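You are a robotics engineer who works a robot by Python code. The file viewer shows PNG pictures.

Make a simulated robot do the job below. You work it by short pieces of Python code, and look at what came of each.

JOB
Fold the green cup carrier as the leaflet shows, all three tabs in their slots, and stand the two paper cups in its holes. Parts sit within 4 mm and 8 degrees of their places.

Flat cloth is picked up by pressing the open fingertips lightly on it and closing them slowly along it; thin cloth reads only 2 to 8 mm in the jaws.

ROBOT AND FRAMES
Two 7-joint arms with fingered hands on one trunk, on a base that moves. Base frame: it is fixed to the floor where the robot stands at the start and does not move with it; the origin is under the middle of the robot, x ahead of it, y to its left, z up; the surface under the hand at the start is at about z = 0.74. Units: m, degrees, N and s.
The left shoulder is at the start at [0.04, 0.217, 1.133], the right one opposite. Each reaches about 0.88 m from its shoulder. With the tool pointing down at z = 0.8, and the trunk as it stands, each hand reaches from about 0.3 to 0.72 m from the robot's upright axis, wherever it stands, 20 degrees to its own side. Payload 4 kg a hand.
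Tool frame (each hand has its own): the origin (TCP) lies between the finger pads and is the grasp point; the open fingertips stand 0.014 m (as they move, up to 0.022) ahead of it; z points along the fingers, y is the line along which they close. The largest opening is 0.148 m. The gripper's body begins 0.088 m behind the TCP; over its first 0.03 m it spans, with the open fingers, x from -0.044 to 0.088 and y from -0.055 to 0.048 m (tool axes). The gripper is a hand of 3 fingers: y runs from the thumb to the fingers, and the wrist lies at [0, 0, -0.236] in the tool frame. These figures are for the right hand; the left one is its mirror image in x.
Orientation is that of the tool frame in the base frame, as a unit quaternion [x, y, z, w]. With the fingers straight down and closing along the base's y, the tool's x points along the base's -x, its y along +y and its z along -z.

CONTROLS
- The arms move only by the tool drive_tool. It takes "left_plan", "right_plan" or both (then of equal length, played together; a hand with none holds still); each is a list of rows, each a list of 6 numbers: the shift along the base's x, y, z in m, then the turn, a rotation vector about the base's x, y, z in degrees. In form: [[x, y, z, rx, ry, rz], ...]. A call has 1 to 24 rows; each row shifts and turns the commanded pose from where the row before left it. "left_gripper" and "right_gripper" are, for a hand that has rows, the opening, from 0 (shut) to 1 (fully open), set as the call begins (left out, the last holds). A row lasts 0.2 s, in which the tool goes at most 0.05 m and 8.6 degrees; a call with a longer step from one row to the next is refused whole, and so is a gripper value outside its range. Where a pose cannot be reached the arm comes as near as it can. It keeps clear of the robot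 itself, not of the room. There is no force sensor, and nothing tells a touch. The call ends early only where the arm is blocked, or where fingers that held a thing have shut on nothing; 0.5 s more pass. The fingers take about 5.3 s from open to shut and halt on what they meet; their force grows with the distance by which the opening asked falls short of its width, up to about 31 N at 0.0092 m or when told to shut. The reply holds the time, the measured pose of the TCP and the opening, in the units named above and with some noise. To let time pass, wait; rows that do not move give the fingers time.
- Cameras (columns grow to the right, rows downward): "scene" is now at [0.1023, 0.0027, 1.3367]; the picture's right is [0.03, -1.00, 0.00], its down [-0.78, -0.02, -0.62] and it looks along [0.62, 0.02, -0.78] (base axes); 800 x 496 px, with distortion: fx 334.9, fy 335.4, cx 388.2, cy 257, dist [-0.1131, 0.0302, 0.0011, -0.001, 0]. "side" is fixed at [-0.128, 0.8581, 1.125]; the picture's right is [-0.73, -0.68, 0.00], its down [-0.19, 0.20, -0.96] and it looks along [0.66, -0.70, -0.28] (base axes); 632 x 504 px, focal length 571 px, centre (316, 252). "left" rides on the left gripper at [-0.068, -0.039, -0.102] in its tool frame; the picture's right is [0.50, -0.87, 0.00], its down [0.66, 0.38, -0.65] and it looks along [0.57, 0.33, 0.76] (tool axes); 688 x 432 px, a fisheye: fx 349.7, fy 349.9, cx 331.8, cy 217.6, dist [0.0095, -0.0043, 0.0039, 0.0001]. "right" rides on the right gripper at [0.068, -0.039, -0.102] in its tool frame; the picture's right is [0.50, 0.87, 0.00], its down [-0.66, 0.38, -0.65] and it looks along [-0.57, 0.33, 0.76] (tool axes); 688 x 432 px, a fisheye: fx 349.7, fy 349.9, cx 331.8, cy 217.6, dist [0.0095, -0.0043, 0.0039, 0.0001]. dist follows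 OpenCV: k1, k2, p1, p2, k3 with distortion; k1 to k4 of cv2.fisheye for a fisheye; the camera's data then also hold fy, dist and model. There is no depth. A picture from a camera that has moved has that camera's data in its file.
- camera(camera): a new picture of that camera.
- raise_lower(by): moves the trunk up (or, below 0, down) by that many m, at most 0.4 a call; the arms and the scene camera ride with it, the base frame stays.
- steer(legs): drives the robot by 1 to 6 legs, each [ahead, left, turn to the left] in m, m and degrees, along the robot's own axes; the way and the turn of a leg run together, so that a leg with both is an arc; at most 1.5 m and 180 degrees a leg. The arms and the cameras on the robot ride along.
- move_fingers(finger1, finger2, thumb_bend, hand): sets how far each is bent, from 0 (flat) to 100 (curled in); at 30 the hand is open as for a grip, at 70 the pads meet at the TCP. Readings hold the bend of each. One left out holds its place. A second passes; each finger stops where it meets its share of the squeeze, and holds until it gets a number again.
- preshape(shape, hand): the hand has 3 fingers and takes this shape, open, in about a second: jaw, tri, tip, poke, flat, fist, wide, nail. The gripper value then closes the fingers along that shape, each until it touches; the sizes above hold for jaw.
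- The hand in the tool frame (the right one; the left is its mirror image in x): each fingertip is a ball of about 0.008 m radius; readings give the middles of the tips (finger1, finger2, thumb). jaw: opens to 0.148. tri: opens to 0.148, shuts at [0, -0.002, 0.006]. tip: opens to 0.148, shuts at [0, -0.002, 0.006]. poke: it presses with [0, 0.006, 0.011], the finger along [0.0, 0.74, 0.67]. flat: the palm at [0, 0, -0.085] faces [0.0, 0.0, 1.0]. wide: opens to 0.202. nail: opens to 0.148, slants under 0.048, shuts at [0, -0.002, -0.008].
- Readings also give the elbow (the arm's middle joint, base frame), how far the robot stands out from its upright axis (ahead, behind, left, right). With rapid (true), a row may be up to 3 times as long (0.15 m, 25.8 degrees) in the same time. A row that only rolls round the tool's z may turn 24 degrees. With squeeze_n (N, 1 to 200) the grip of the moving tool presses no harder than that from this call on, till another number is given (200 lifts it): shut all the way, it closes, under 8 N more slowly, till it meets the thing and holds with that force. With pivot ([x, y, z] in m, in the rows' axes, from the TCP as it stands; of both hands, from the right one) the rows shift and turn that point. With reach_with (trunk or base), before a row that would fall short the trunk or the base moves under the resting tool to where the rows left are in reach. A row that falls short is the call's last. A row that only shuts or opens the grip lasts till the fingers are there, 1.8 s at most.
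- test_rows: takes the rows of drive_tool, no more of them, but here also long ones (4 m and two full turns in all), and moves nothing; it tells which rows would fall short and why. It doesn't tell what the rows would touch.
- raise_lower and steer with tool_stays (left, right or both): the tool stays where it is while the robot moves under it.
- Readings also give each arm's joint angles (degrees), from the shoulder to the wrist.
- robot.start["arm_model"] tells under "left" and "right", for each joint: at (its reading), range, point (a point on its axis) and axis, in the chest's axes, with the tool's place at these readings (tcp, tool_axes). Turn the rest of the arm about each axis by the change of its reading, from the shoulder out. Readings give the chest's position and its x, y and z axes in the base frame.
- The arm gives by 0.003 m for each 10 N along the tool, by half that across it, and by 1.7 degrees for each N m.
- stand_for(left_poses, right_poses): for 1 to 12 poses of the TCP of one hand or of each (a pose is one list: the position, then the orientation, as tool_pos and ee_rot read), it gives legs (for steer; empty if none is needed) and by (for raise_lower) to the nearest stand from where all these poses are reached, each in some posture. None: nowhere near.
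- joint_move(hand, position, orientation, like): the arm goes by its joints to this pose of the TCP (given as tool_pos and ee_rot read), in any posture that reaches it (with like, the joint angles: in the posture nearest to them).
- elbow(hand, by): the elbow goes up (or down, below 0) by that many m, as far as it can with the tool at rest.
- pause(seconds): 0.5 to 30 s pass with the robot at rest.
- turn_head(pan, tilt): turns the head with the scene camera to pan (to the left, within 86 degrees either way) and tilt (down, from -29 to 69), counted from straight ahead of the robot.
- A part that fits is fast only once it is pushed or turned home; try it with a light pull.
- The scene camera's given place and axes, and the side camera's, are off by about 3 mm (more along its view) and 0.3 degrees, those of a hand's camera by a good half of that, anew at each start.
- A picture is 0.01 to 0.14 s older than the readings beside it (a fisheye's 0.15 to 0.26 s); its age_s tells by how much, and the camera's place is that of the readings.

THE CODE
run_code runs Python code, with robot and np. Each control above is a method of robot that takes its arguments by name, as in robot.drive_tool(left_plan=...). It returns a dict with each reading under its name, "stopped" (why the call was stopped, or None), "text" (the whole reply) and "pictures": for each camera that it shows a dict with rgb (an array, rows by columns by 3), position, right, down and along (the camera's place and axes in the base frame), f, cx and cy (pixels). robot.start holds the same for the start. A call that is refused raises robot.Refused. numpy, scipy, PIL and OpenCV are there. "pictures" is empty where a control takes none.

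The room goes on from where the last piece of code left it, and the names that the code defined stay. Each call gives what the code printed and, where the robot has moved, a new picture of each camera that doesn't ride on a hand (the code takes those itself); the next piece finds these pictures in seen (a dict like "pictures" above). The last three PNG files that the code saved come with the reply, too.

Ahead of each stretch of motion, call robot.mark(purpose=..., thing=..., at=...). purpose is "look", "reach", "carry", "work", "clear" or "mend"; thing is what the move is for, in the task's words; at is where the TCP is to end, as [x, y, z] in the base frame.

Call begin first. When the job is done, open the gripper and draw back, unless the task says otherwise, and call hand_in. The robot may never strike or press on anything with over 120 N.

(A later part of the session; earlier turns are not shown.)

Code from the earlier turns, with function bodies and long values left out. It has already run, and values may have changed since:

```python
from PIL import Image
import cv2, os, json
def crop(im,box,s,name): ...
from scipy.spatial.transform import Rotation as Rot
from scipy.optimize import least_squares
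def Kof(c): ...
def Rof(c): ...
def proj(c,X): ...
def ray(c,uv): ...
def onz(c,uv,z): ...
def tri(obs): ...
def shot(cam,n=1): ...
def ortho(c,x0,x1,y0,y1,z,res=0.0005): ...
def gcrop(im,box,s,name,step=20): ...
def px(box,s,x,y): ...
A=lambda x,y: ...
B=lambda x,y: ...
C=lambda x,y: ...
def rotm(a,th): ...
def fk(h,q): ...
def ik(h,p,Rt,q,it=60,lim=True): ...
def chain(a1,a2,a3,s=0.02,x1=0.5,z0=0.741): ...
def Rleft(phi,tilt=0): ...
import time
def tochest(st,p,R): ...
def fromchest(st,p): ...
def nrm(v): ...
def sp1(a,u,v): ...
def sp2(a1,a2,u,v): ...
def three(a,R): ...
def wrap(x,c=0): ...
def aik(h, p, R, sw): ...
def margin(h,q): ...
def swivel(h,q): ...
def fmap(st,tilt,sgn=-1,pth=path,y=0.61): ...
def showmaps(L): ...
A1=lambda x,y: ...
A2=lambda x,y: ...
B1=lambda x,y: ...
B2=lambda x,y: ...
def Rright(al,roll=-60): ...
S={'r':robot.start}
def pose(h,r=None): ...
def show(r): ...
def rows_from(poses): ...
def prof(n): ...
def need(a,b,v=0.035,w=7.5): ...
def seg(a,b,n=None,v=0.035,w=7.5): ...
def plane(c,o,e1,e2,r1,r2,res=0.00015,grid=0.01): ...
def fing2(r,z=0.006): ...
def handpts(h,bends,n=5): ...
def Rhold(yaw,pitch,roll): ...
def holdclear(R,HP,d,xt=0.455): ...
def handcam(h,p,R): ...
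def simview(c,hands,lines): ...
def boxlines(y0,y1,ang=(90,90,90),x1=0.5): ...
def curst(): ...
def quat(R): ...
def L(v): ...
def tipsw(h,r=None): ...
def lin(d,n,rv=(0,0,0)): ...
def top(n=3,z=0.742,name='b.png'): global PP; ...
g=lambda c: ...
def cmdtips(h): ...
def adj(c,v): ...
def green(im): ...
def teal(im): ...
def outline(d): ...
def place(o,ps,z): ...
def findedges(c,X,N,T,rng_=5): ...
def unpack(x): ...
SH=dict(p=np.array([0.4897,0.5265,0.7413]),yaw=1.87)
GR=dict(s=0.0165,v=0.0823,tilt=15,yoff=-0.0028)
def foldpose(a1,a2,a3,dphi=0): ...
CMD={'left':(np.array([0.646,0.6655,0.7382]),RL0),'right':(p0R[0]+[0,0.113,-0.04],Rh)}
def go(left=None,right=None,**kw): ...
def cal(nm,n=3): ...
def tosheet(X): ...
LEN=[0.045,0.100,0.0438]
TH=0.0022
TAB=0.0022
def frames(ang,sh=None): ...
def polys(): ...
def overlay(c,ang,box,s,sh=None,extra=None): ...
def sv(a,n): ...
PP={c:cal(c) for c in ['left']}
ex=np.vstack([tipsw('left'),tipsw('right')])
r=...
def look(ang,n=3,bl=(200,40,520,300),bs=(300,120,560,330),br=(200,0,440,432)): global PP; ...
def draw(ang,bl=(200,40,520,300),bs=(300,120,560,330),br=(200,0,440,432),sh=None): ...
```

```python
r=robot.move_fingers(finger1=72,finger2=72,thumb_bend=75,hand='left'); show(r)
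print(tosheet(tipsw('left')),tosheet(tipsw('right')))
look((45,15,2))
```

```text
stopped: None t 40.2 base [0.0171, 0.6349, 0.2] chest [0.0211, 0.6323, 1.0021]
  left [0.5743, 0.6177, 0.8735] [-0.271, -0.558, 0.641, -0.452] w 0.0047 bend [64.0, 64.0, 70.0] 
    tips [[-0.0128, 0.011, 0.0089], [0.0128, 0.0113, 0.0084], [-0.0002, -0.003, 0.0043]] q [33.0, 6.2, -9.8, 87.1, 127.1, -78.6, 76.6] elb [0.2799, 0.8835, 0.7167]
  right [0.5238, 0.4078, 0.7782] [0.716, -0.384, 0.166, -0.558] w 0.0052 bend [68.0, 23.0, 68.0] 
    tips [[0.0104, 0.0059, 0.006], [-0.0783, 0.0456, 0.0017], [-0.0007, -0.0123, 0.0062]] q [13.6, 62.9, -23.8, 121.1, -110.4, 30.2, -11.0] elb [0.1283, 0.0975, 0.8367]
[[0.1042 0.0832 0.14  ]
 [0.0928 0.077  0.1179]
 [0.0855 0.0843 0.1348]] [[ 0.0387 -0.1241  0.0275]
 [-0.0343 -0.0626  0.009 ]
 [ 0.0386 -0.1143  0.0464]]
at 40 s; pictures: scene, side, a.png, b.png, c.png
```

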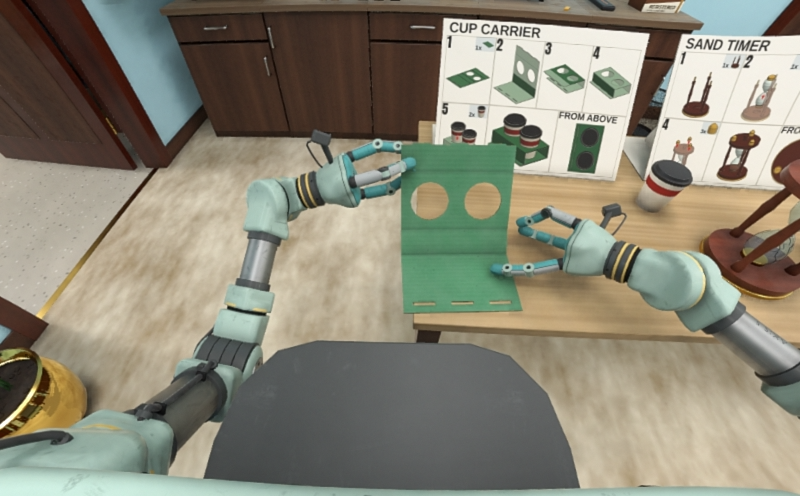

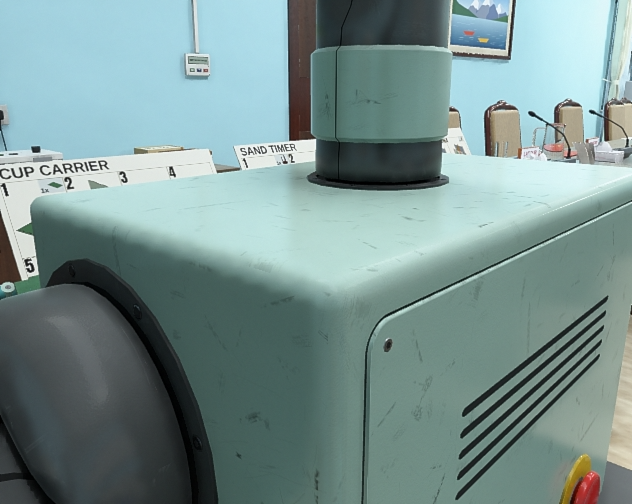

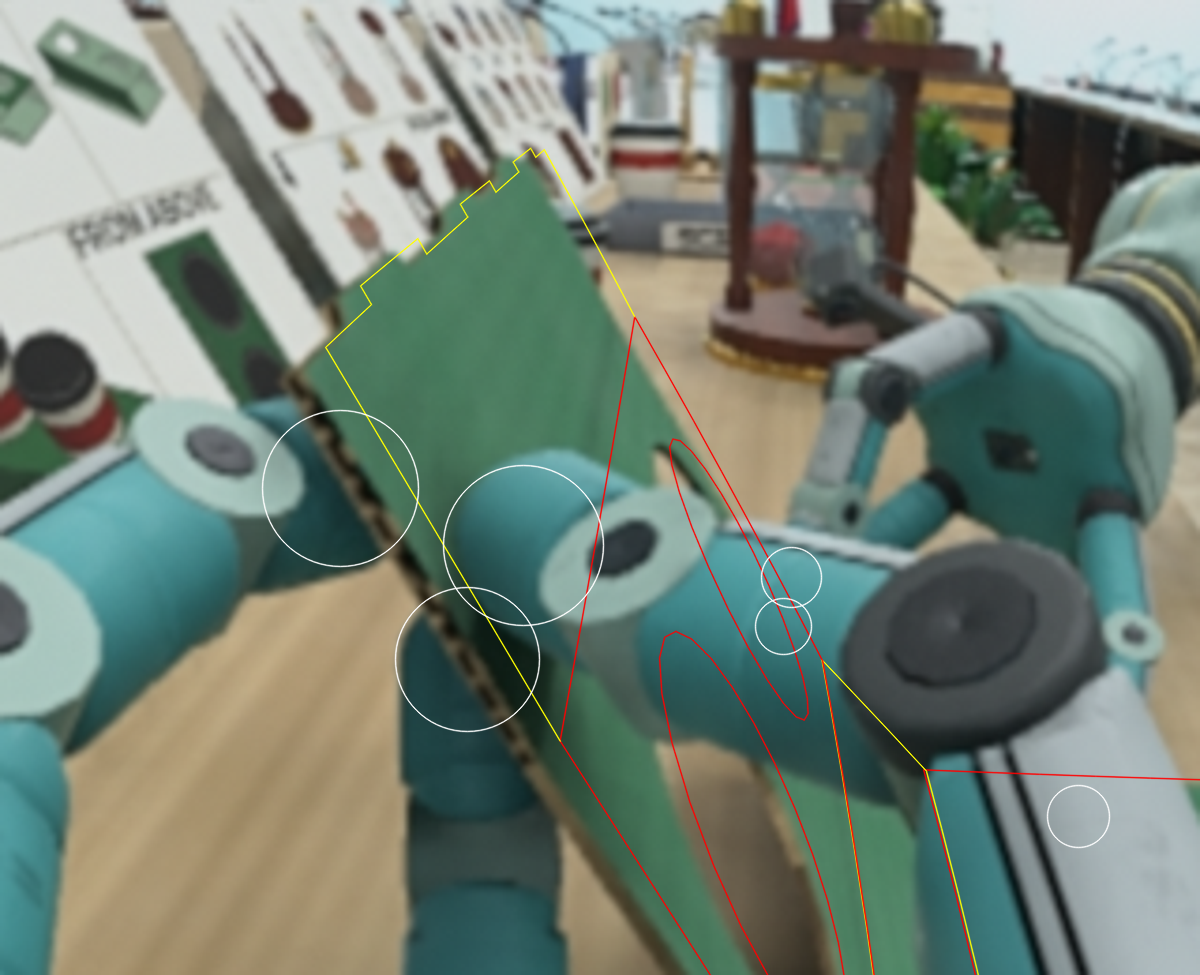

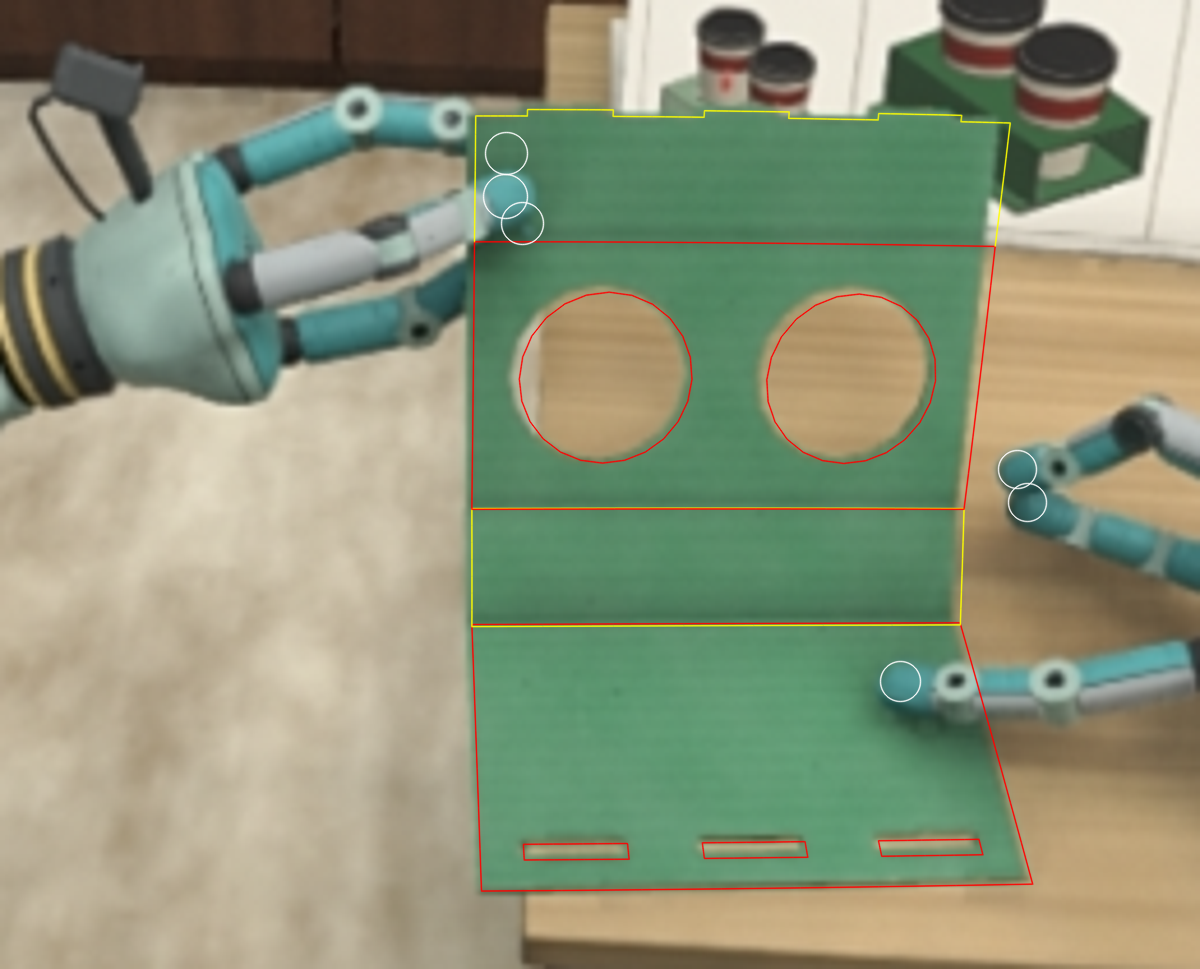

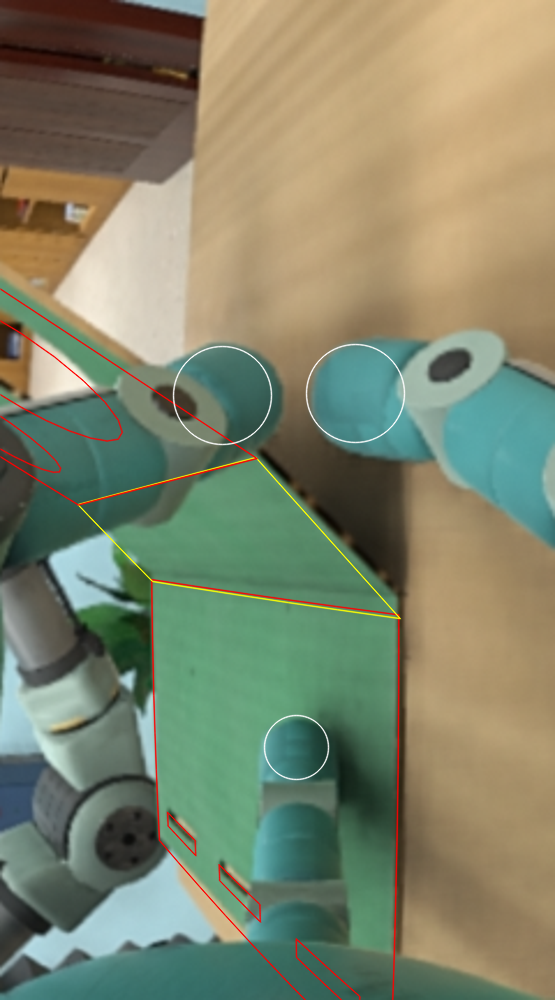

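```python
def edgesamples():
    out=[]
    for k,q in polys():
        inner=(len(q)>20) or (k==0 and abs(q[0,0]+0.1031)<1e-6)
        qq=q if np.allclose(q[0],q[-1]) else np.vstack([q,q[:1]])
        for a,b in zip(qq[:-1],qq[1:]):
            l=np.linalg.norm(b-a)
            if l<0.007: continue
            t=(b-a)/l; n=np.array([t[1],-t[0]])*(-1 if inner else 1); m=max(1,int(l/0.006))
            for s in (np.arange(m)+.5)/m: out.append(np.r_[k,a+(b-a)*s,t,n])
    return np.array(out)
ES=edgesamples()
def modelpts(c,ang,sh):
    F=frames(ang,sh); X=np.zeros((len(ES),3)); T=X.copy(); N=X.copy()
    for k,(p,R) in enumerate(F):
        m=ES[:,0]==k; side=np.sign((c['position']-p)@R[:,2])
        X[m]=ES[m,1:3]@R[:,:2].T+p+R[:,2]*side*TH/2; T[m]=ES[m,3:5]@R[:,:2].T; N[m]=ES[m,5:7]@R[:,:2].T
    return X,N,T
def rmask(c,ang,sh,s=2):
    H,W=c['rgb'].shape[:2]; F=frames(ang,sh); M=[np.zeros((H*s,W*s),np.uint8) for _ in range(4)]
    for k,q in polys():
        inner=(len(q)>20) or (k==0 and abs(q[0,0]+0.1031)<1e-6)
        p,R=F[k]; side=np.sign((c['position']-p)@R[:,2]); q=np.vstack([q,q[:1]])
        q=np.vstack([np.linspace(q[i],q[i+1],8) for i in range(len(q)-1)])
        uv=(proj(c,np.c_[q,np.full(len(q),side*TH/2)]@R.T+p)+.5)*s-.5
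        cv2.fillPoly(M[k],[(uv*16).round().astype(np.int32)],0 if inner else 1,cv2.LINE_8,4)
    return np.max(M,0)
def handmask(c):
    m=np.zeros(c['rgb'].shape[:2],np.uint8)
    for h in ['left','right']:
        p,R=pose(h); tp=np.array(S['r'][h+'_fingertips']); b=[np.clip(30+(0.082-np.hypot(t[0],t[1]))*40/0.074,30,70) for t in tp]
        X,rad,t0=handpts(h,b,10); X=X[:90].copy()
        for i in range(3): X[i*30:i*30+30]+=np.linspace(0,1,30)[:,None]**0.7*(tp[i]-t0[i])
        W=X@R.T+p; uv=proj(c,W); d=np.linalg.norm(W-c['position'],axis=1)
        for u,rr_,dd,w in zip(uv,rad,d,W):
            if (w-c['position'])@c['along']>0.01: cv2.circle(m,(int(u[0]),int(u[1])),int(c['f']*(rr_+0.003)/dd)+2,1,-1)
    return m
def fitstate(ang,cams=('scene','left','right'),sh0=None,rngs=(8,5,3,2),sflat=0.7,hm=True):
    sh0=sh0 or SH; nc=len(cams); HM={n_:handmask(PP[n_])*hm for n_ in cams}
    sig=np.r_[8,8,0.7,3,sflat,sflat,20,20,20,np.concatenate([[.5,.5,.5,.05,.05,.05] if n_ in('scene','side') else [1,1,1,.2,.2,.2] for n_ in cams])]
    def un(x):
        return dict(p=sh0['p']+x[:3]*1e-3,yaw=sh0['yaw']+x[3],roll=x[4],pitch=x[5]),np.array(ang)+x[6:9],[adj(PP[n_],x[9+6*i:15+6*i]) for i,n_ in enumerate(cams)]
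    x=np.zeros(len(sig))
    for rg in rngs:
        sh,a,cs=un(x); ob=[]
        for c,n_ in zip(cs,cams):
            X,N,T=modelpts(c,a,sh); M=rmask(c,a,sh); i,uv,n=findedges(c,X,N,T,rg if n_!='scene' else max(2,rg//2))
            if len(i):
                u0=proj(c,X[i]); at=lambda q:M[np.clip((q[:,1]*2+1).astype(int),0,M.shape[0]-1),np.clip((q[:,0]*2+1).astype(int),0,M.shape[1]-1)]
                ok=(at(u0+2*n)==0)&(at(u0+4.5*n)==0)&(at(u0-2*n)==1)&(at(u0-4*n)==1)&(HM[n_][uv[:,1].astype(int),uv[:,0].astype(int)]==0)
                i,uv,n=i[ok],uv[ok],n[ok]
            ob.append((i,uv,n))
        def res(x,parts=False):
            sh,a,cs=un(x); rs=[((proj(c,modelpts(c,a,sh)[0][i])-uv)*n).sum(1) for c,(i,uv,n) in zip(cs,ob)]
            return rs if parts else np.r_[np.concatenate(rs)/0.6,x/sig]
        x=least_squares(res,x,loss='soft_l1',f_scale=1.5,max_nfev=12).x
    sh,a,cs=un(x)
    print('fit p',sh['p'],'yaw/roll/pitch',np.round([sh['yaw'],sh['roll'],sh['pitch']],2),'ang',np.round(a,1),[(len(r_),round(float(r_.std()),2)) for r_ in res(x,True) if len(r_)],np.round(x[9:],1))
    return sh,a,dict(zip(cams,cs))
def gripof(sh,a):
    p,R=frames(a,sh)[3]; tw=(tipsw('left')-p)@R; pc,Rc=CMD['left']
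    rel=np.degrees(Rot.from_matrix(R.T@Rc@Rleft(0,15).T).as_rotvec())
    print('tips in wall frame (mm)',np.round(tw*1000,1).tolist(),'cmd tcp',np.round((pc-p)@R*1000,1),'hand vs wall rot',np.round(rel,1))
    return (pc-p)@R,R.T@Rc
t0=time.time()
sh,a,cs=fitstate((45,15,2)); G=gripof(sh,a); print(time.time()-t0)
PP.update(cs); draw(a,sh=sh)
```

```text
fit p [0.4917 0.5285 0.7406] yaw/roll/pitch [ 2.59  0.02 -0.29] ang [48.8 10.4  2.8] [(168, 0.4), (115, 0.55), (71, 0.62)] [-0.  -0.3  0.2  0.   0.  -0.   1.  -1.5 -0.4 -0.  -0.   0.2 -0.2  0.8  0.  -0.1 -0.1 -0.1]
tips in wall frame (mm) [[29.1, 80.1, -8.9], [4.2, 74.0, -9.3], [15.7, 81.4, 5.0]] cmd tcp [14.8 85.2  3.1] hand vs wall rot [-0.6 -0.3 -0.3]
0.8985447883605957
at 40 s; pictures: a.png, b.png, c.png
```

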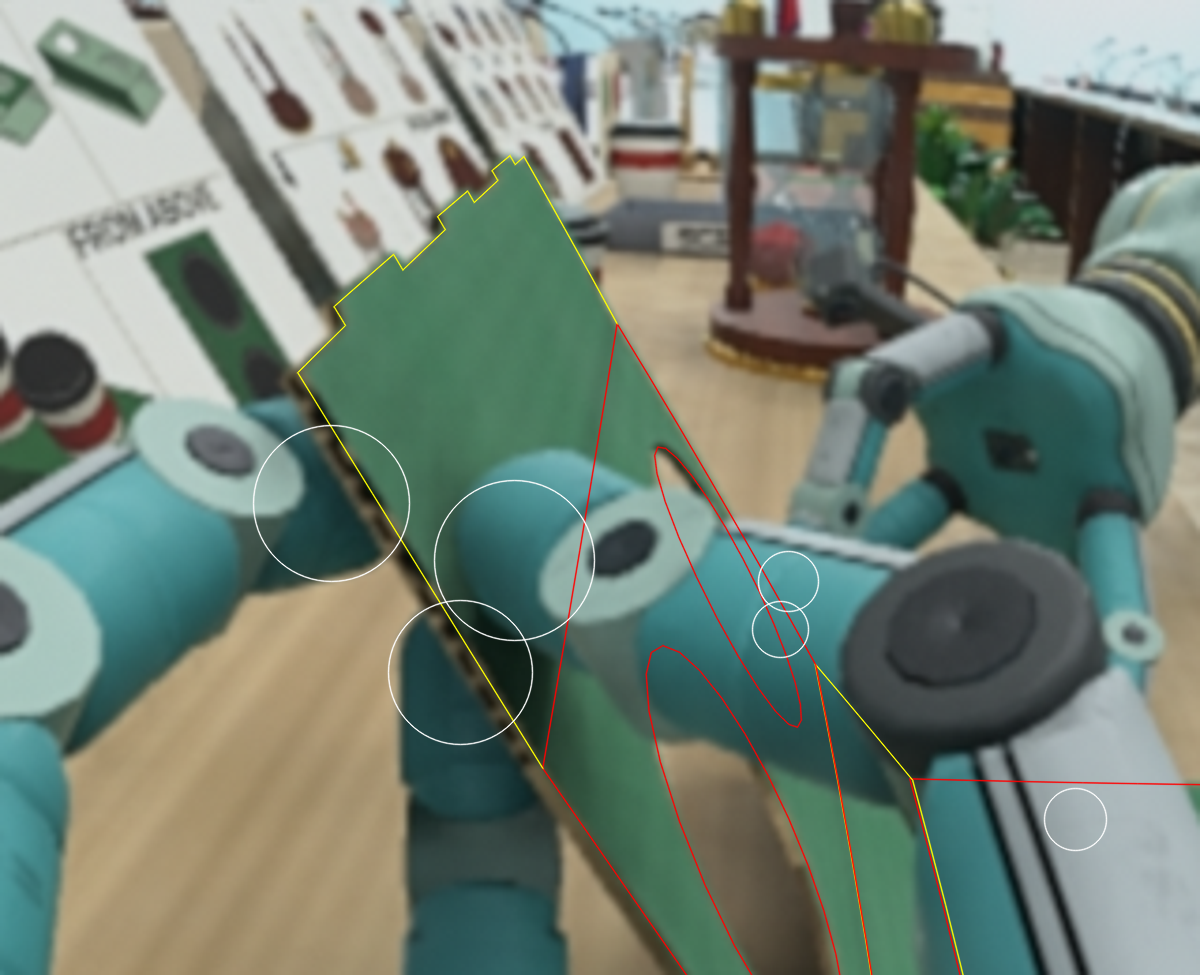

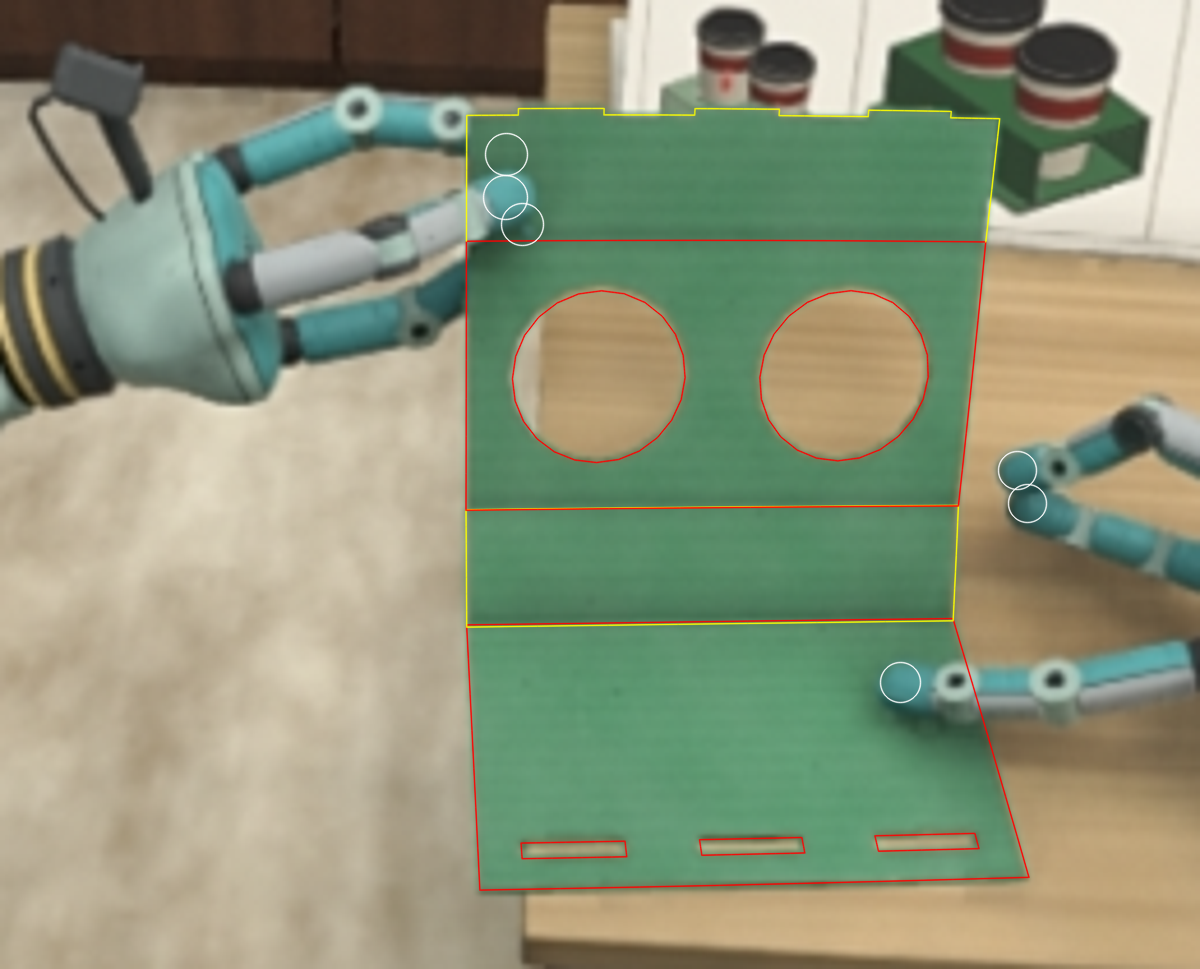

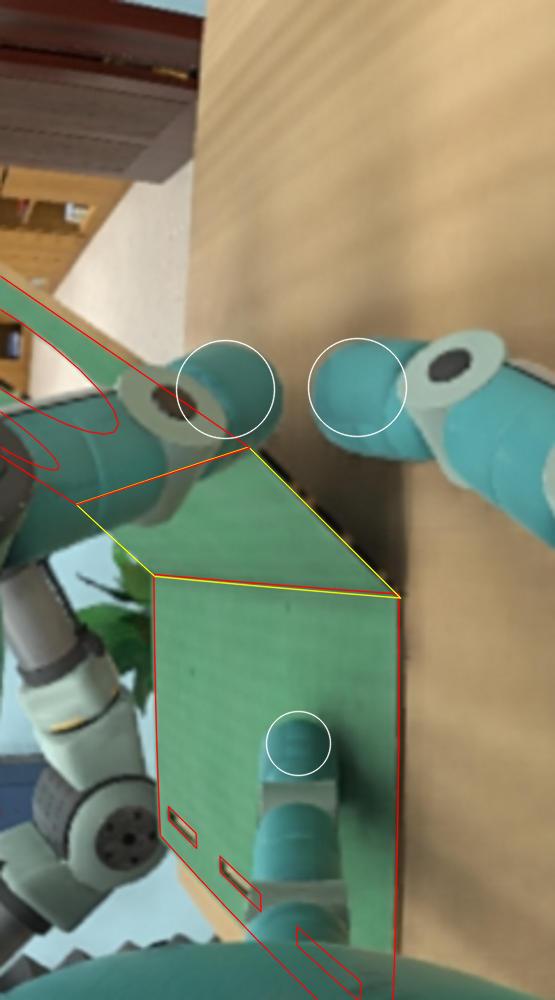

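```python
def setstate(sh,a):
    global G,ANG
    SH.update(p=np.r_[sh['p'][:2],0.741],yaw=sh['yaw']); G=gripof(sh,a); ANG=np.array(a)
def fp(a):
    p,R=frames(a)[3]; return p+R@G[0],R@G[1]
def apath(a0,a1,n): return [np.array(a0)+(np.array(a1)-a0)*s for s in prof(n)[1:]]
def lclear(a):
    p,R=fp(a); tp=np.array(S['r']['left_fingertips']); b=[np.clip(30+(0.082-np.hypot(t[0],t[1]))*40/0.074,30,70) for t in tp]
    X,rad,t0=handpts('left',b,10); X=X.copy()
    for i in range(3): X[i*30:i*30+30]+=np.linspace(0,1,30)[:,None]**0.7*(tp[i]-t0[i])
    W=X@R.T+p; out=[]
    for k,(lo,hi) in enumerate([(-0.115,0),(0,.045),(0,.1)]):
        q,Q=frames(a)[k]; l=(W-q)@Q; d=np.linalg.norm(l-np.clip(l,[lo,-.095,-.0011],[hi,.095,.0011]),axis=1)-rad
        if k==2: d[30:60]=1
        out.append(round(d.min()*1000,1))
    return out
setstate(sh,a)
for t in [(108,14,3),(90,90,3),(78,107,3),(75,108,3),(78,106,30),(90,86,45),(90,86,70),(90,86,90),(90,86,108),(90,83,108),(90,90,90)]: print(t,lclear(t))
robot.mark(purpose='work',thing='green cup carrier: fold the rear wall up',at=L(fp((108,14,3))[0]))
r=go(left=[fp(t) for t in apath(ANG,(108,14,3),10)])
look((108,14,3))
sh,a,cs=fitstate((108,14,3)); gripof(sh,a); PP.update(cs); draw(a,sh=sh,bs=(290,150,580,340),br=(100,100,440,432))
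```

```text
tips in wall frame (mm) [[29.1, 80.1, -8.9], [4.2, 74.0, -9.3], [15.7, 81.4, 5.0]] cmd tcp [14.8 85.2  3.1] hand vs wall rot [-0.6 -0.3 -0.3]
(108, 14, 3) [np.float64(98.8), np.float64(63.1), np.float64(8.2)]
(90, 90, 3) [np.float64(6.8), np.float64(62.2), np.float64(8.2)]
(78, 107, 3) [np.float64(-2.1), np.float64(62.2), np.float64(8.2)]
(75, 108, 3) [np.float64(0.6), np.float64(62.2), np.float64(8.2)]
(78, 106, 30) [np.float64(-1.0), np.float64(65.4), np.float64(7.8)]
(90, 86, 45) [np.float64(14.1), np.float64(70.1), np.float64(7.7)]
(90, 86, 70) [np.float64(16.0), np.float64(58.6), np.float64(7.6)]
(90, 86, 90) [np.float64(3.0), np.float64(53.9), np.float64(1.4)]
(90, 86, 108) [np.float64(-1.0), np.float64(54.5), np.float64(-6.7)]
(90, 83, 108) [np.float64(4.5), np.float64(54.5), np.float64(-6.7)]
(90, 90, 90) [np.float64(-5.3), np.float64(53.7), np.float64(1.4)]
stopped: None t 42.7 base [0.0171, 0.6349, 0.2] chest [0.0208, 0.6324, 1.0041]
  left [0.4093, 0.6103, 0.8789] [0.577, 0.255, -0.392, 0.67] w 0.0048 bend [64.0, 64.0, 70.0] 
    tips [[-0.0128, 0.011, 0.0089], [0.0128, 0.0113, 0.0084], [0.0003, -0.0032, 0.0045]] q [19.6, 2.8, -5.1, 112.4, 133.9, -97.7, 34.5] elb [0.2072, 0.8667, 0.6685]
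  right [0.5234, 0.4076, 0.7783] [0.718, -0.382, 0.166, -0.558] w 0.0052 bend [68.0, 23.0, 68.0] 
    tips [[0.0104, 0.0059, 0.006], [-0.0783, 0.0456, 0.0017], [-0.0007, -0.0123, 0.0062]] q [13.8, 62.9, -24.0, 120.9, -109.8, 30.2, -11.7] elb [0.1269, 0.1003, 0.8402]
fit p [0.4912 0.5279 0.7396] yaw/roll/pitch [3.15 0.1  0.46] ang [109.   10.6   5.2] [(133, 0.54), (99, 0.89), (73, 0.6)] [-0.1 -0.1 -0.1 -0.   0.   0.  -0.6 -0.6 -0.1 -0.2  0.1  0.1 -0.2 -0.3 -0.3 -0.1  0.2 -0.8]
tips in wall frame (mm) [[29.9, 81.6, -7.1], [5.1, 75.4, -7.2], [16.2, 82.6, 7.2]] cmd tcp [14.9 86.7  3.3] hand vs wall rot [-1.   0.1  0.1]
at 43 s; pictures: scene, side, a.png, b.png, c.png
```

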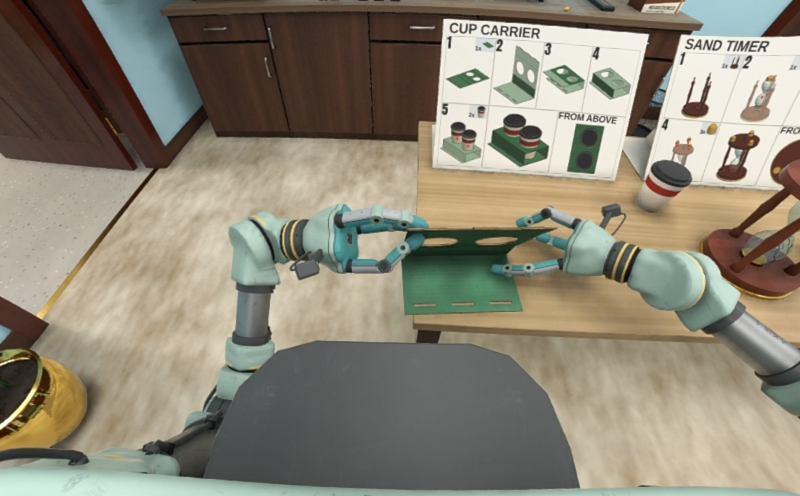

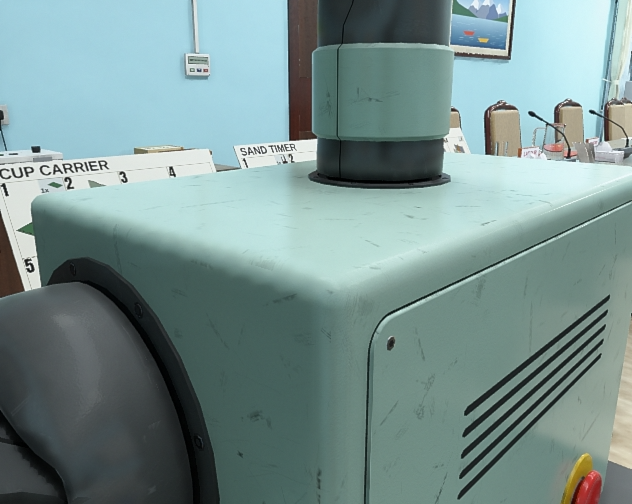

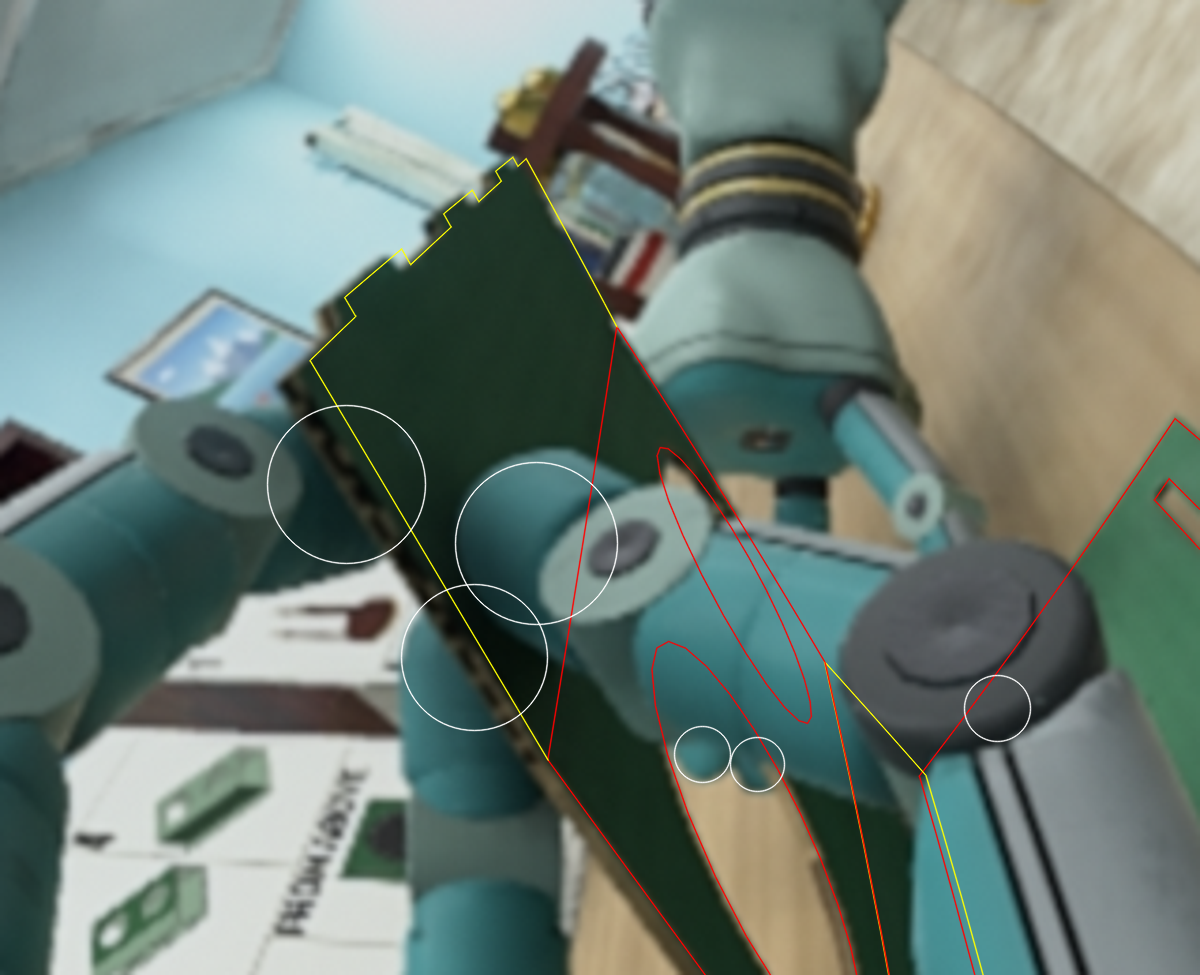

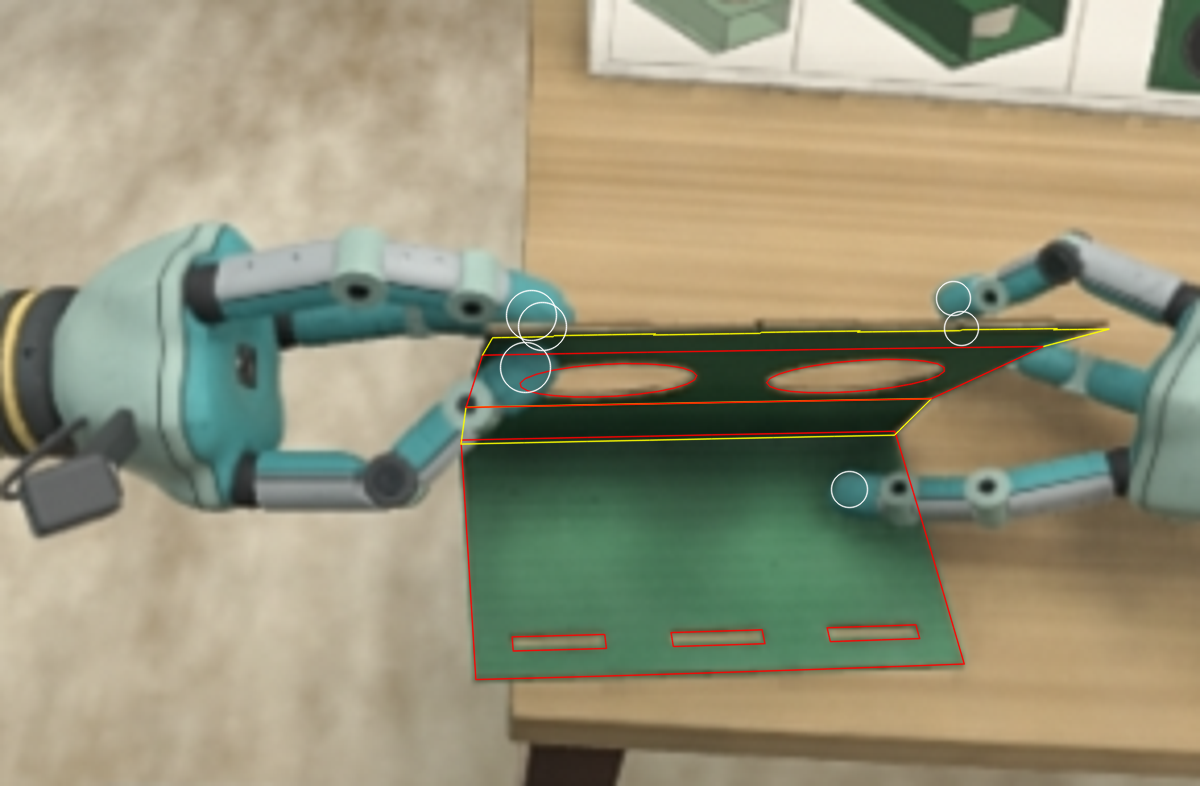

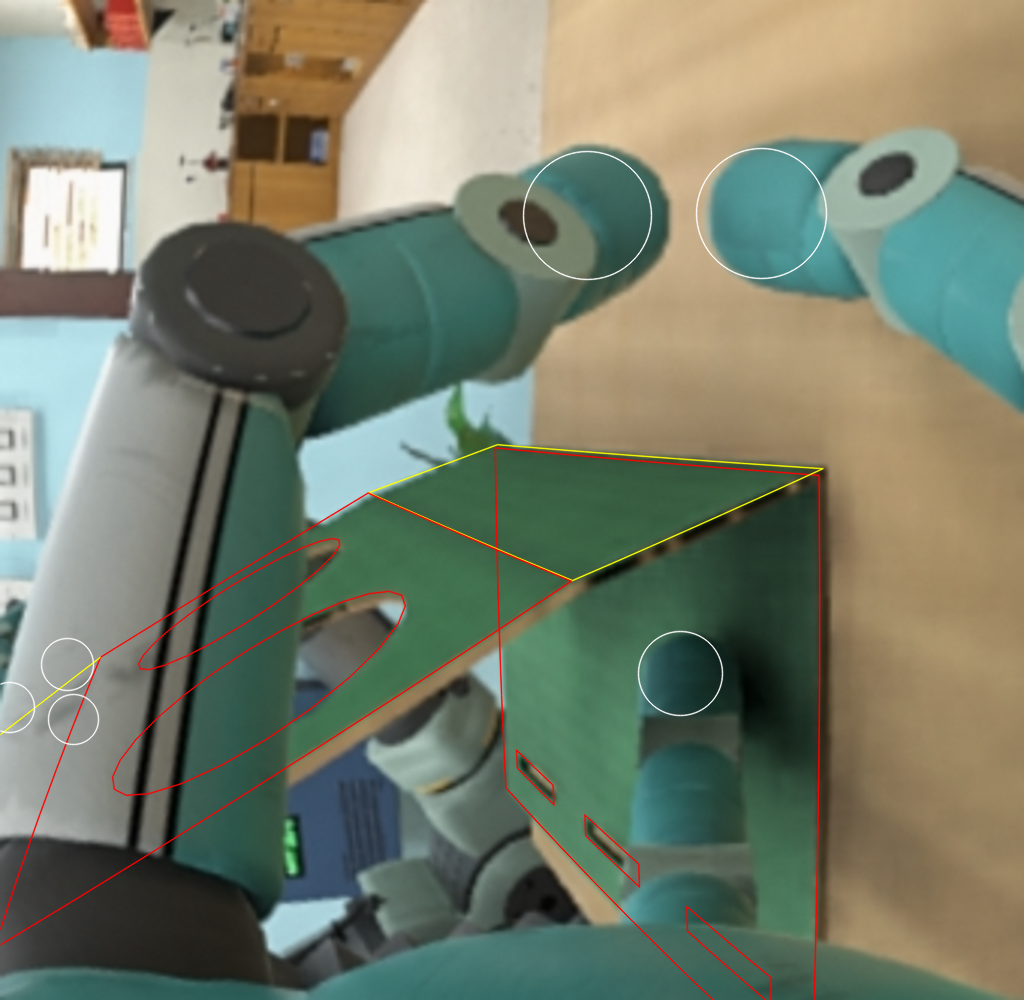

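```python
setstate(sh,a); SH['yaw']=3.0; G=(np.array([0.0146,0.0862,0.0033]),G[1])
tgt=(84,98,4); print(lclear(tgt))
robot.mark(purpose='work',thing='green cup carrier: fold the top over',at=L(fp(tgt)[0]))
r=go(left=[fp(t) for t in apath(ANG,tgt,11)])
look(tgt)
sh,a,cs=fitstate(tgt); gripof(sh,a); PP.update(cs); draw(a,sh=sh,bl=(230,20,600,330),bs=(290,190,580,380),br=(180,200,440,432))
```

```text
tips in wall frame (mm) [[29.9, 81.6, -7.1], [5.1, 75.4, -7.2], [16.2, 82.6, 7.2]] cmd tcp [14.9 86.7  3.3] hand vs wall rot [-1.   0.1  0.1]
[np.float64(3.5), np.float64(62.3), np.float64(7.9)]
stopped: None t 45.5 base [0.0172, 0.6349, 0.2] chest [0.0204, 0.6322, 1.0041]
  left [0.3777, 0.6086, 0.7792] [0.713, -0.113, -0.041, 0.691] w 0.0064 bend [63.0, 65.0, 70.0] 
    tips [[-0.014, 0.0123, 0.0094], [0.0106, 0.0106, 0.0087], [0.0002, -0.0031, 0.0042]] q [14.9, 1.0, -3.4, 109.4, 137.0, -121.8, -19.6] elb [0.1804, 0.8556, 0.6576]
  right [0.5231, 0.4079, 0.7779] [0.718, -0.382, 0.167, -0.558] w 0.0052 bend [68.0, 26.0, 68.0] 
    tips [[0.0104, 0.0059, 0.006], [-0.0747, 0.0436, 0.0042], [-0.0007, -0.0123, 0.0062]] q [13.8, 62.9, -24.1, 120.8, -109.9, 30.1, -11.8] elb [0.1269, 0.1003, 0.8402]
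fit p [0.494  0.5154 0.7365] yaw/roll/pitch [-4.57 -0.35  0.13] ang [107.9  69.7   4.1] [(127, 0.45), (13, 0.66), (21, 0.39)] [ -0.4   0.   -0.8  -0.   -0.    0.   -0.5   0.6  -0.2  -0.1  -0.1   0.3   1.1  -2.3 -13.4  -0.    0.1  -0. ]
tips in wall frame (mm) [[25.6, 75.6, -7.7], [1.1, 72.9, -7.7], [9.8, 79.3, 6.5]] cmd tcp [ 9.9 83.   4.9] hand vs wall rot [-1.9 -4.1 -7.5]
at 46 s; pictures: scene, side, a.png, b.png, c.png
```

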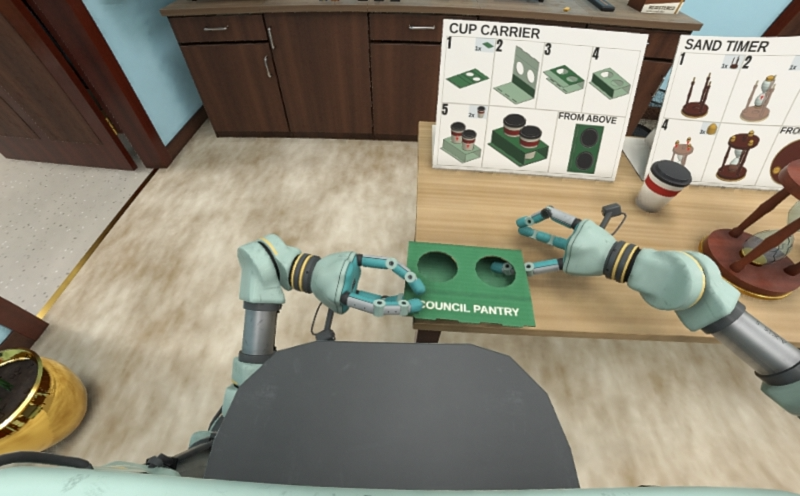

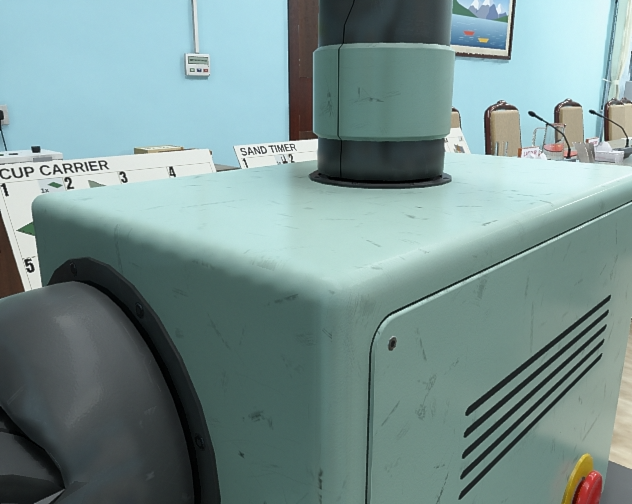

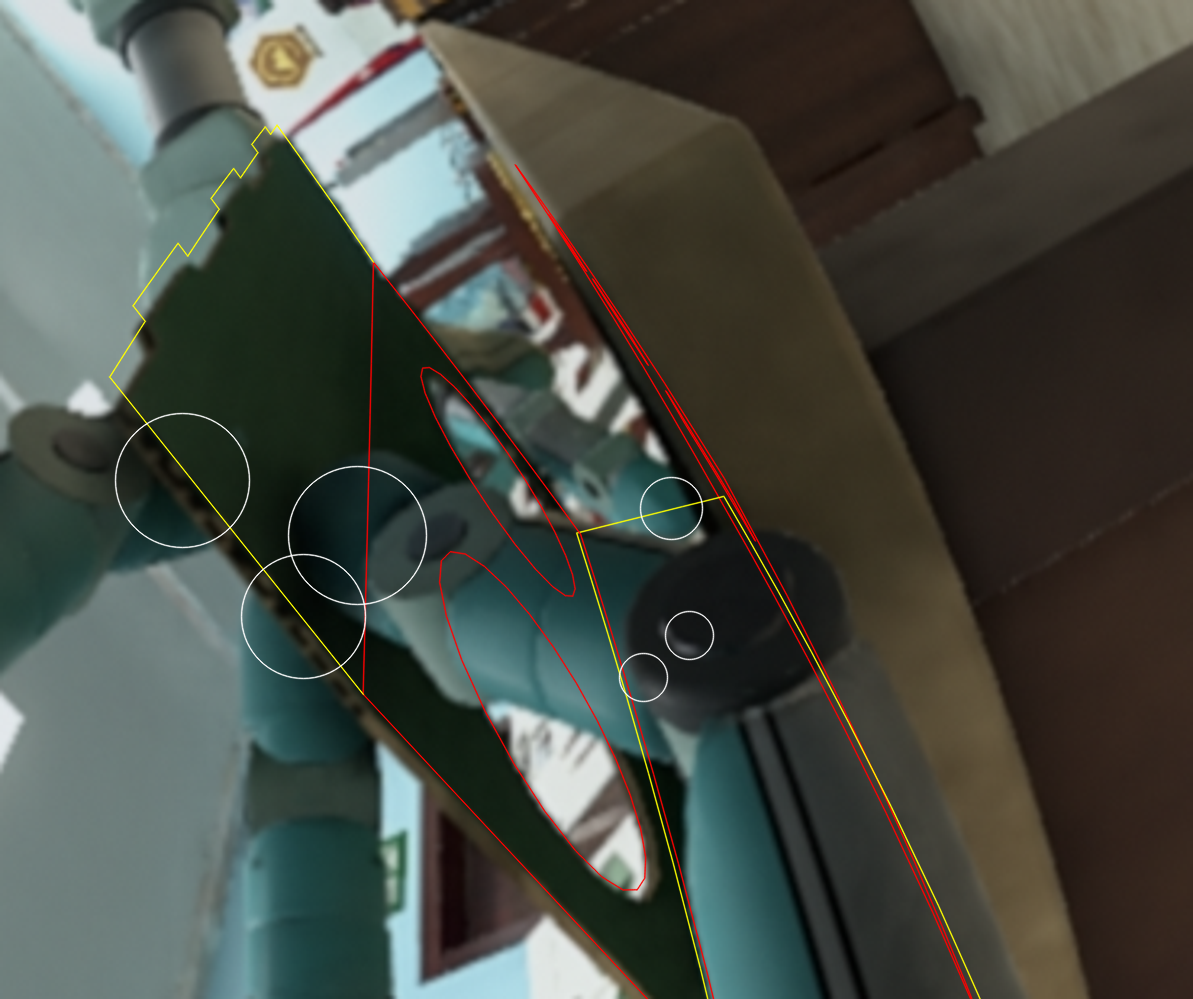

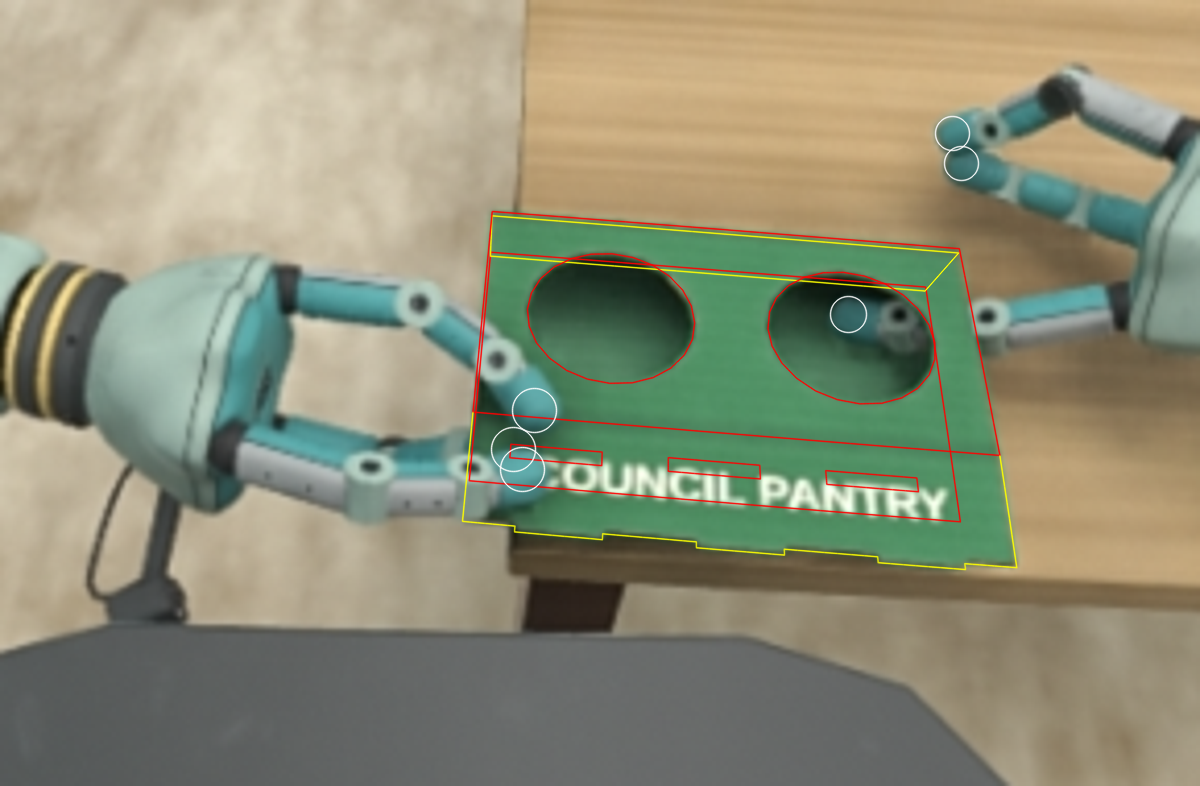

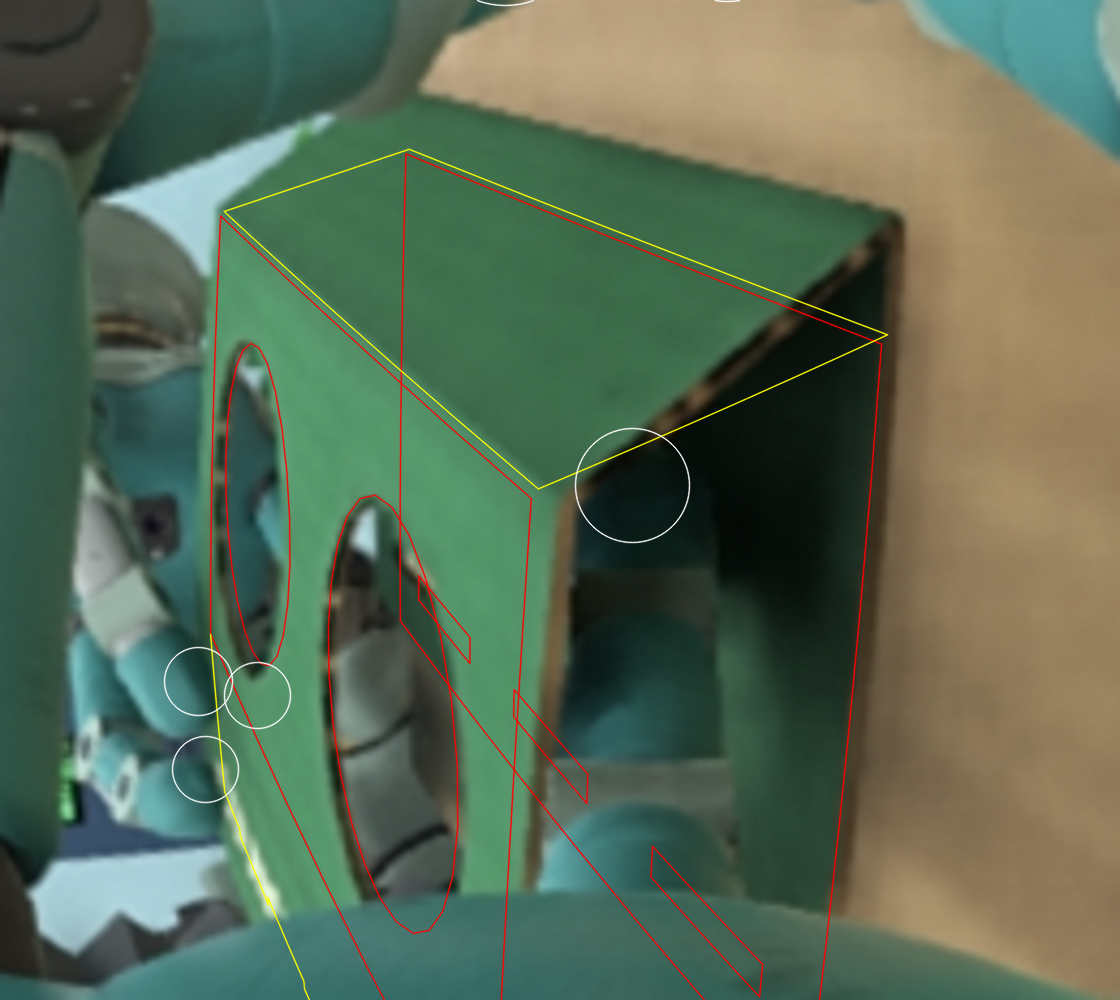

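```python
PP={c:cal(c,4) for c in ['scene','left','right']}
sh,a,cs=fitstate((124,55,6),sh0=dict(p=np.array([0.503,0.517,0.741]),yaw=-4.5),rngs=(10,6,4,3,2)); gripof(sh,a); PP.update(cs); draw(a,sh=sh,bl=(230,20,600,330),bs=(290,190,580,380),br=(180,170,440,432))
p,R=frames(a,sh)[0]; print('right tips in base frame',(tipsw('right')-p)@R, tipsw('right')[1], cmdtips('right')[1])
print('left meas-cmd',pose('left')[0]-CMD['left'][0],np.degrees(Rot.from_matrix(pose('left')[1]@CMD['left'][1].T).as_rotvec()))
```

```text
fit p [0.5106 0.5135 0.7416] yaw/roll/pitch [-4.34 -0.06 -0.1 ] ang [130.2  46.9   8.5] [(156, 0.4), (13, 0.68), (70, 0.65)] [-0.1  0.4 -0.2 -0.1  0.   0.   0.8  0.  -0.6  0.   0.2  0.1  0.2 -2.7 -0.6  0.  -0.1 -0. ]
tips in wall frame (mm) [[26.3, 77.1, -10.9], [1.8, 74.3, -9.3], [11.4, 80.7, 4.3]] cmd tcp [11.4 84.4  2.7] hand vs wall rot [-1.8 -0.4 -7.2]
right tips in base frame [[ 0.0294 -0.1078  0.0269]
 [-0.0452 -0.0552  0.0082]
 [ 0.0281 -0.098   0.0458]] [0.4614 0.4618 0.75  ] [0.46  0.461 0.745]
left meas-cmd [0.0003 0.0003 0.0017] [-0.1616 -0.109  -0.502 ]
at 46 s; pictures: scene, side, a.png, b.png, c.png
```

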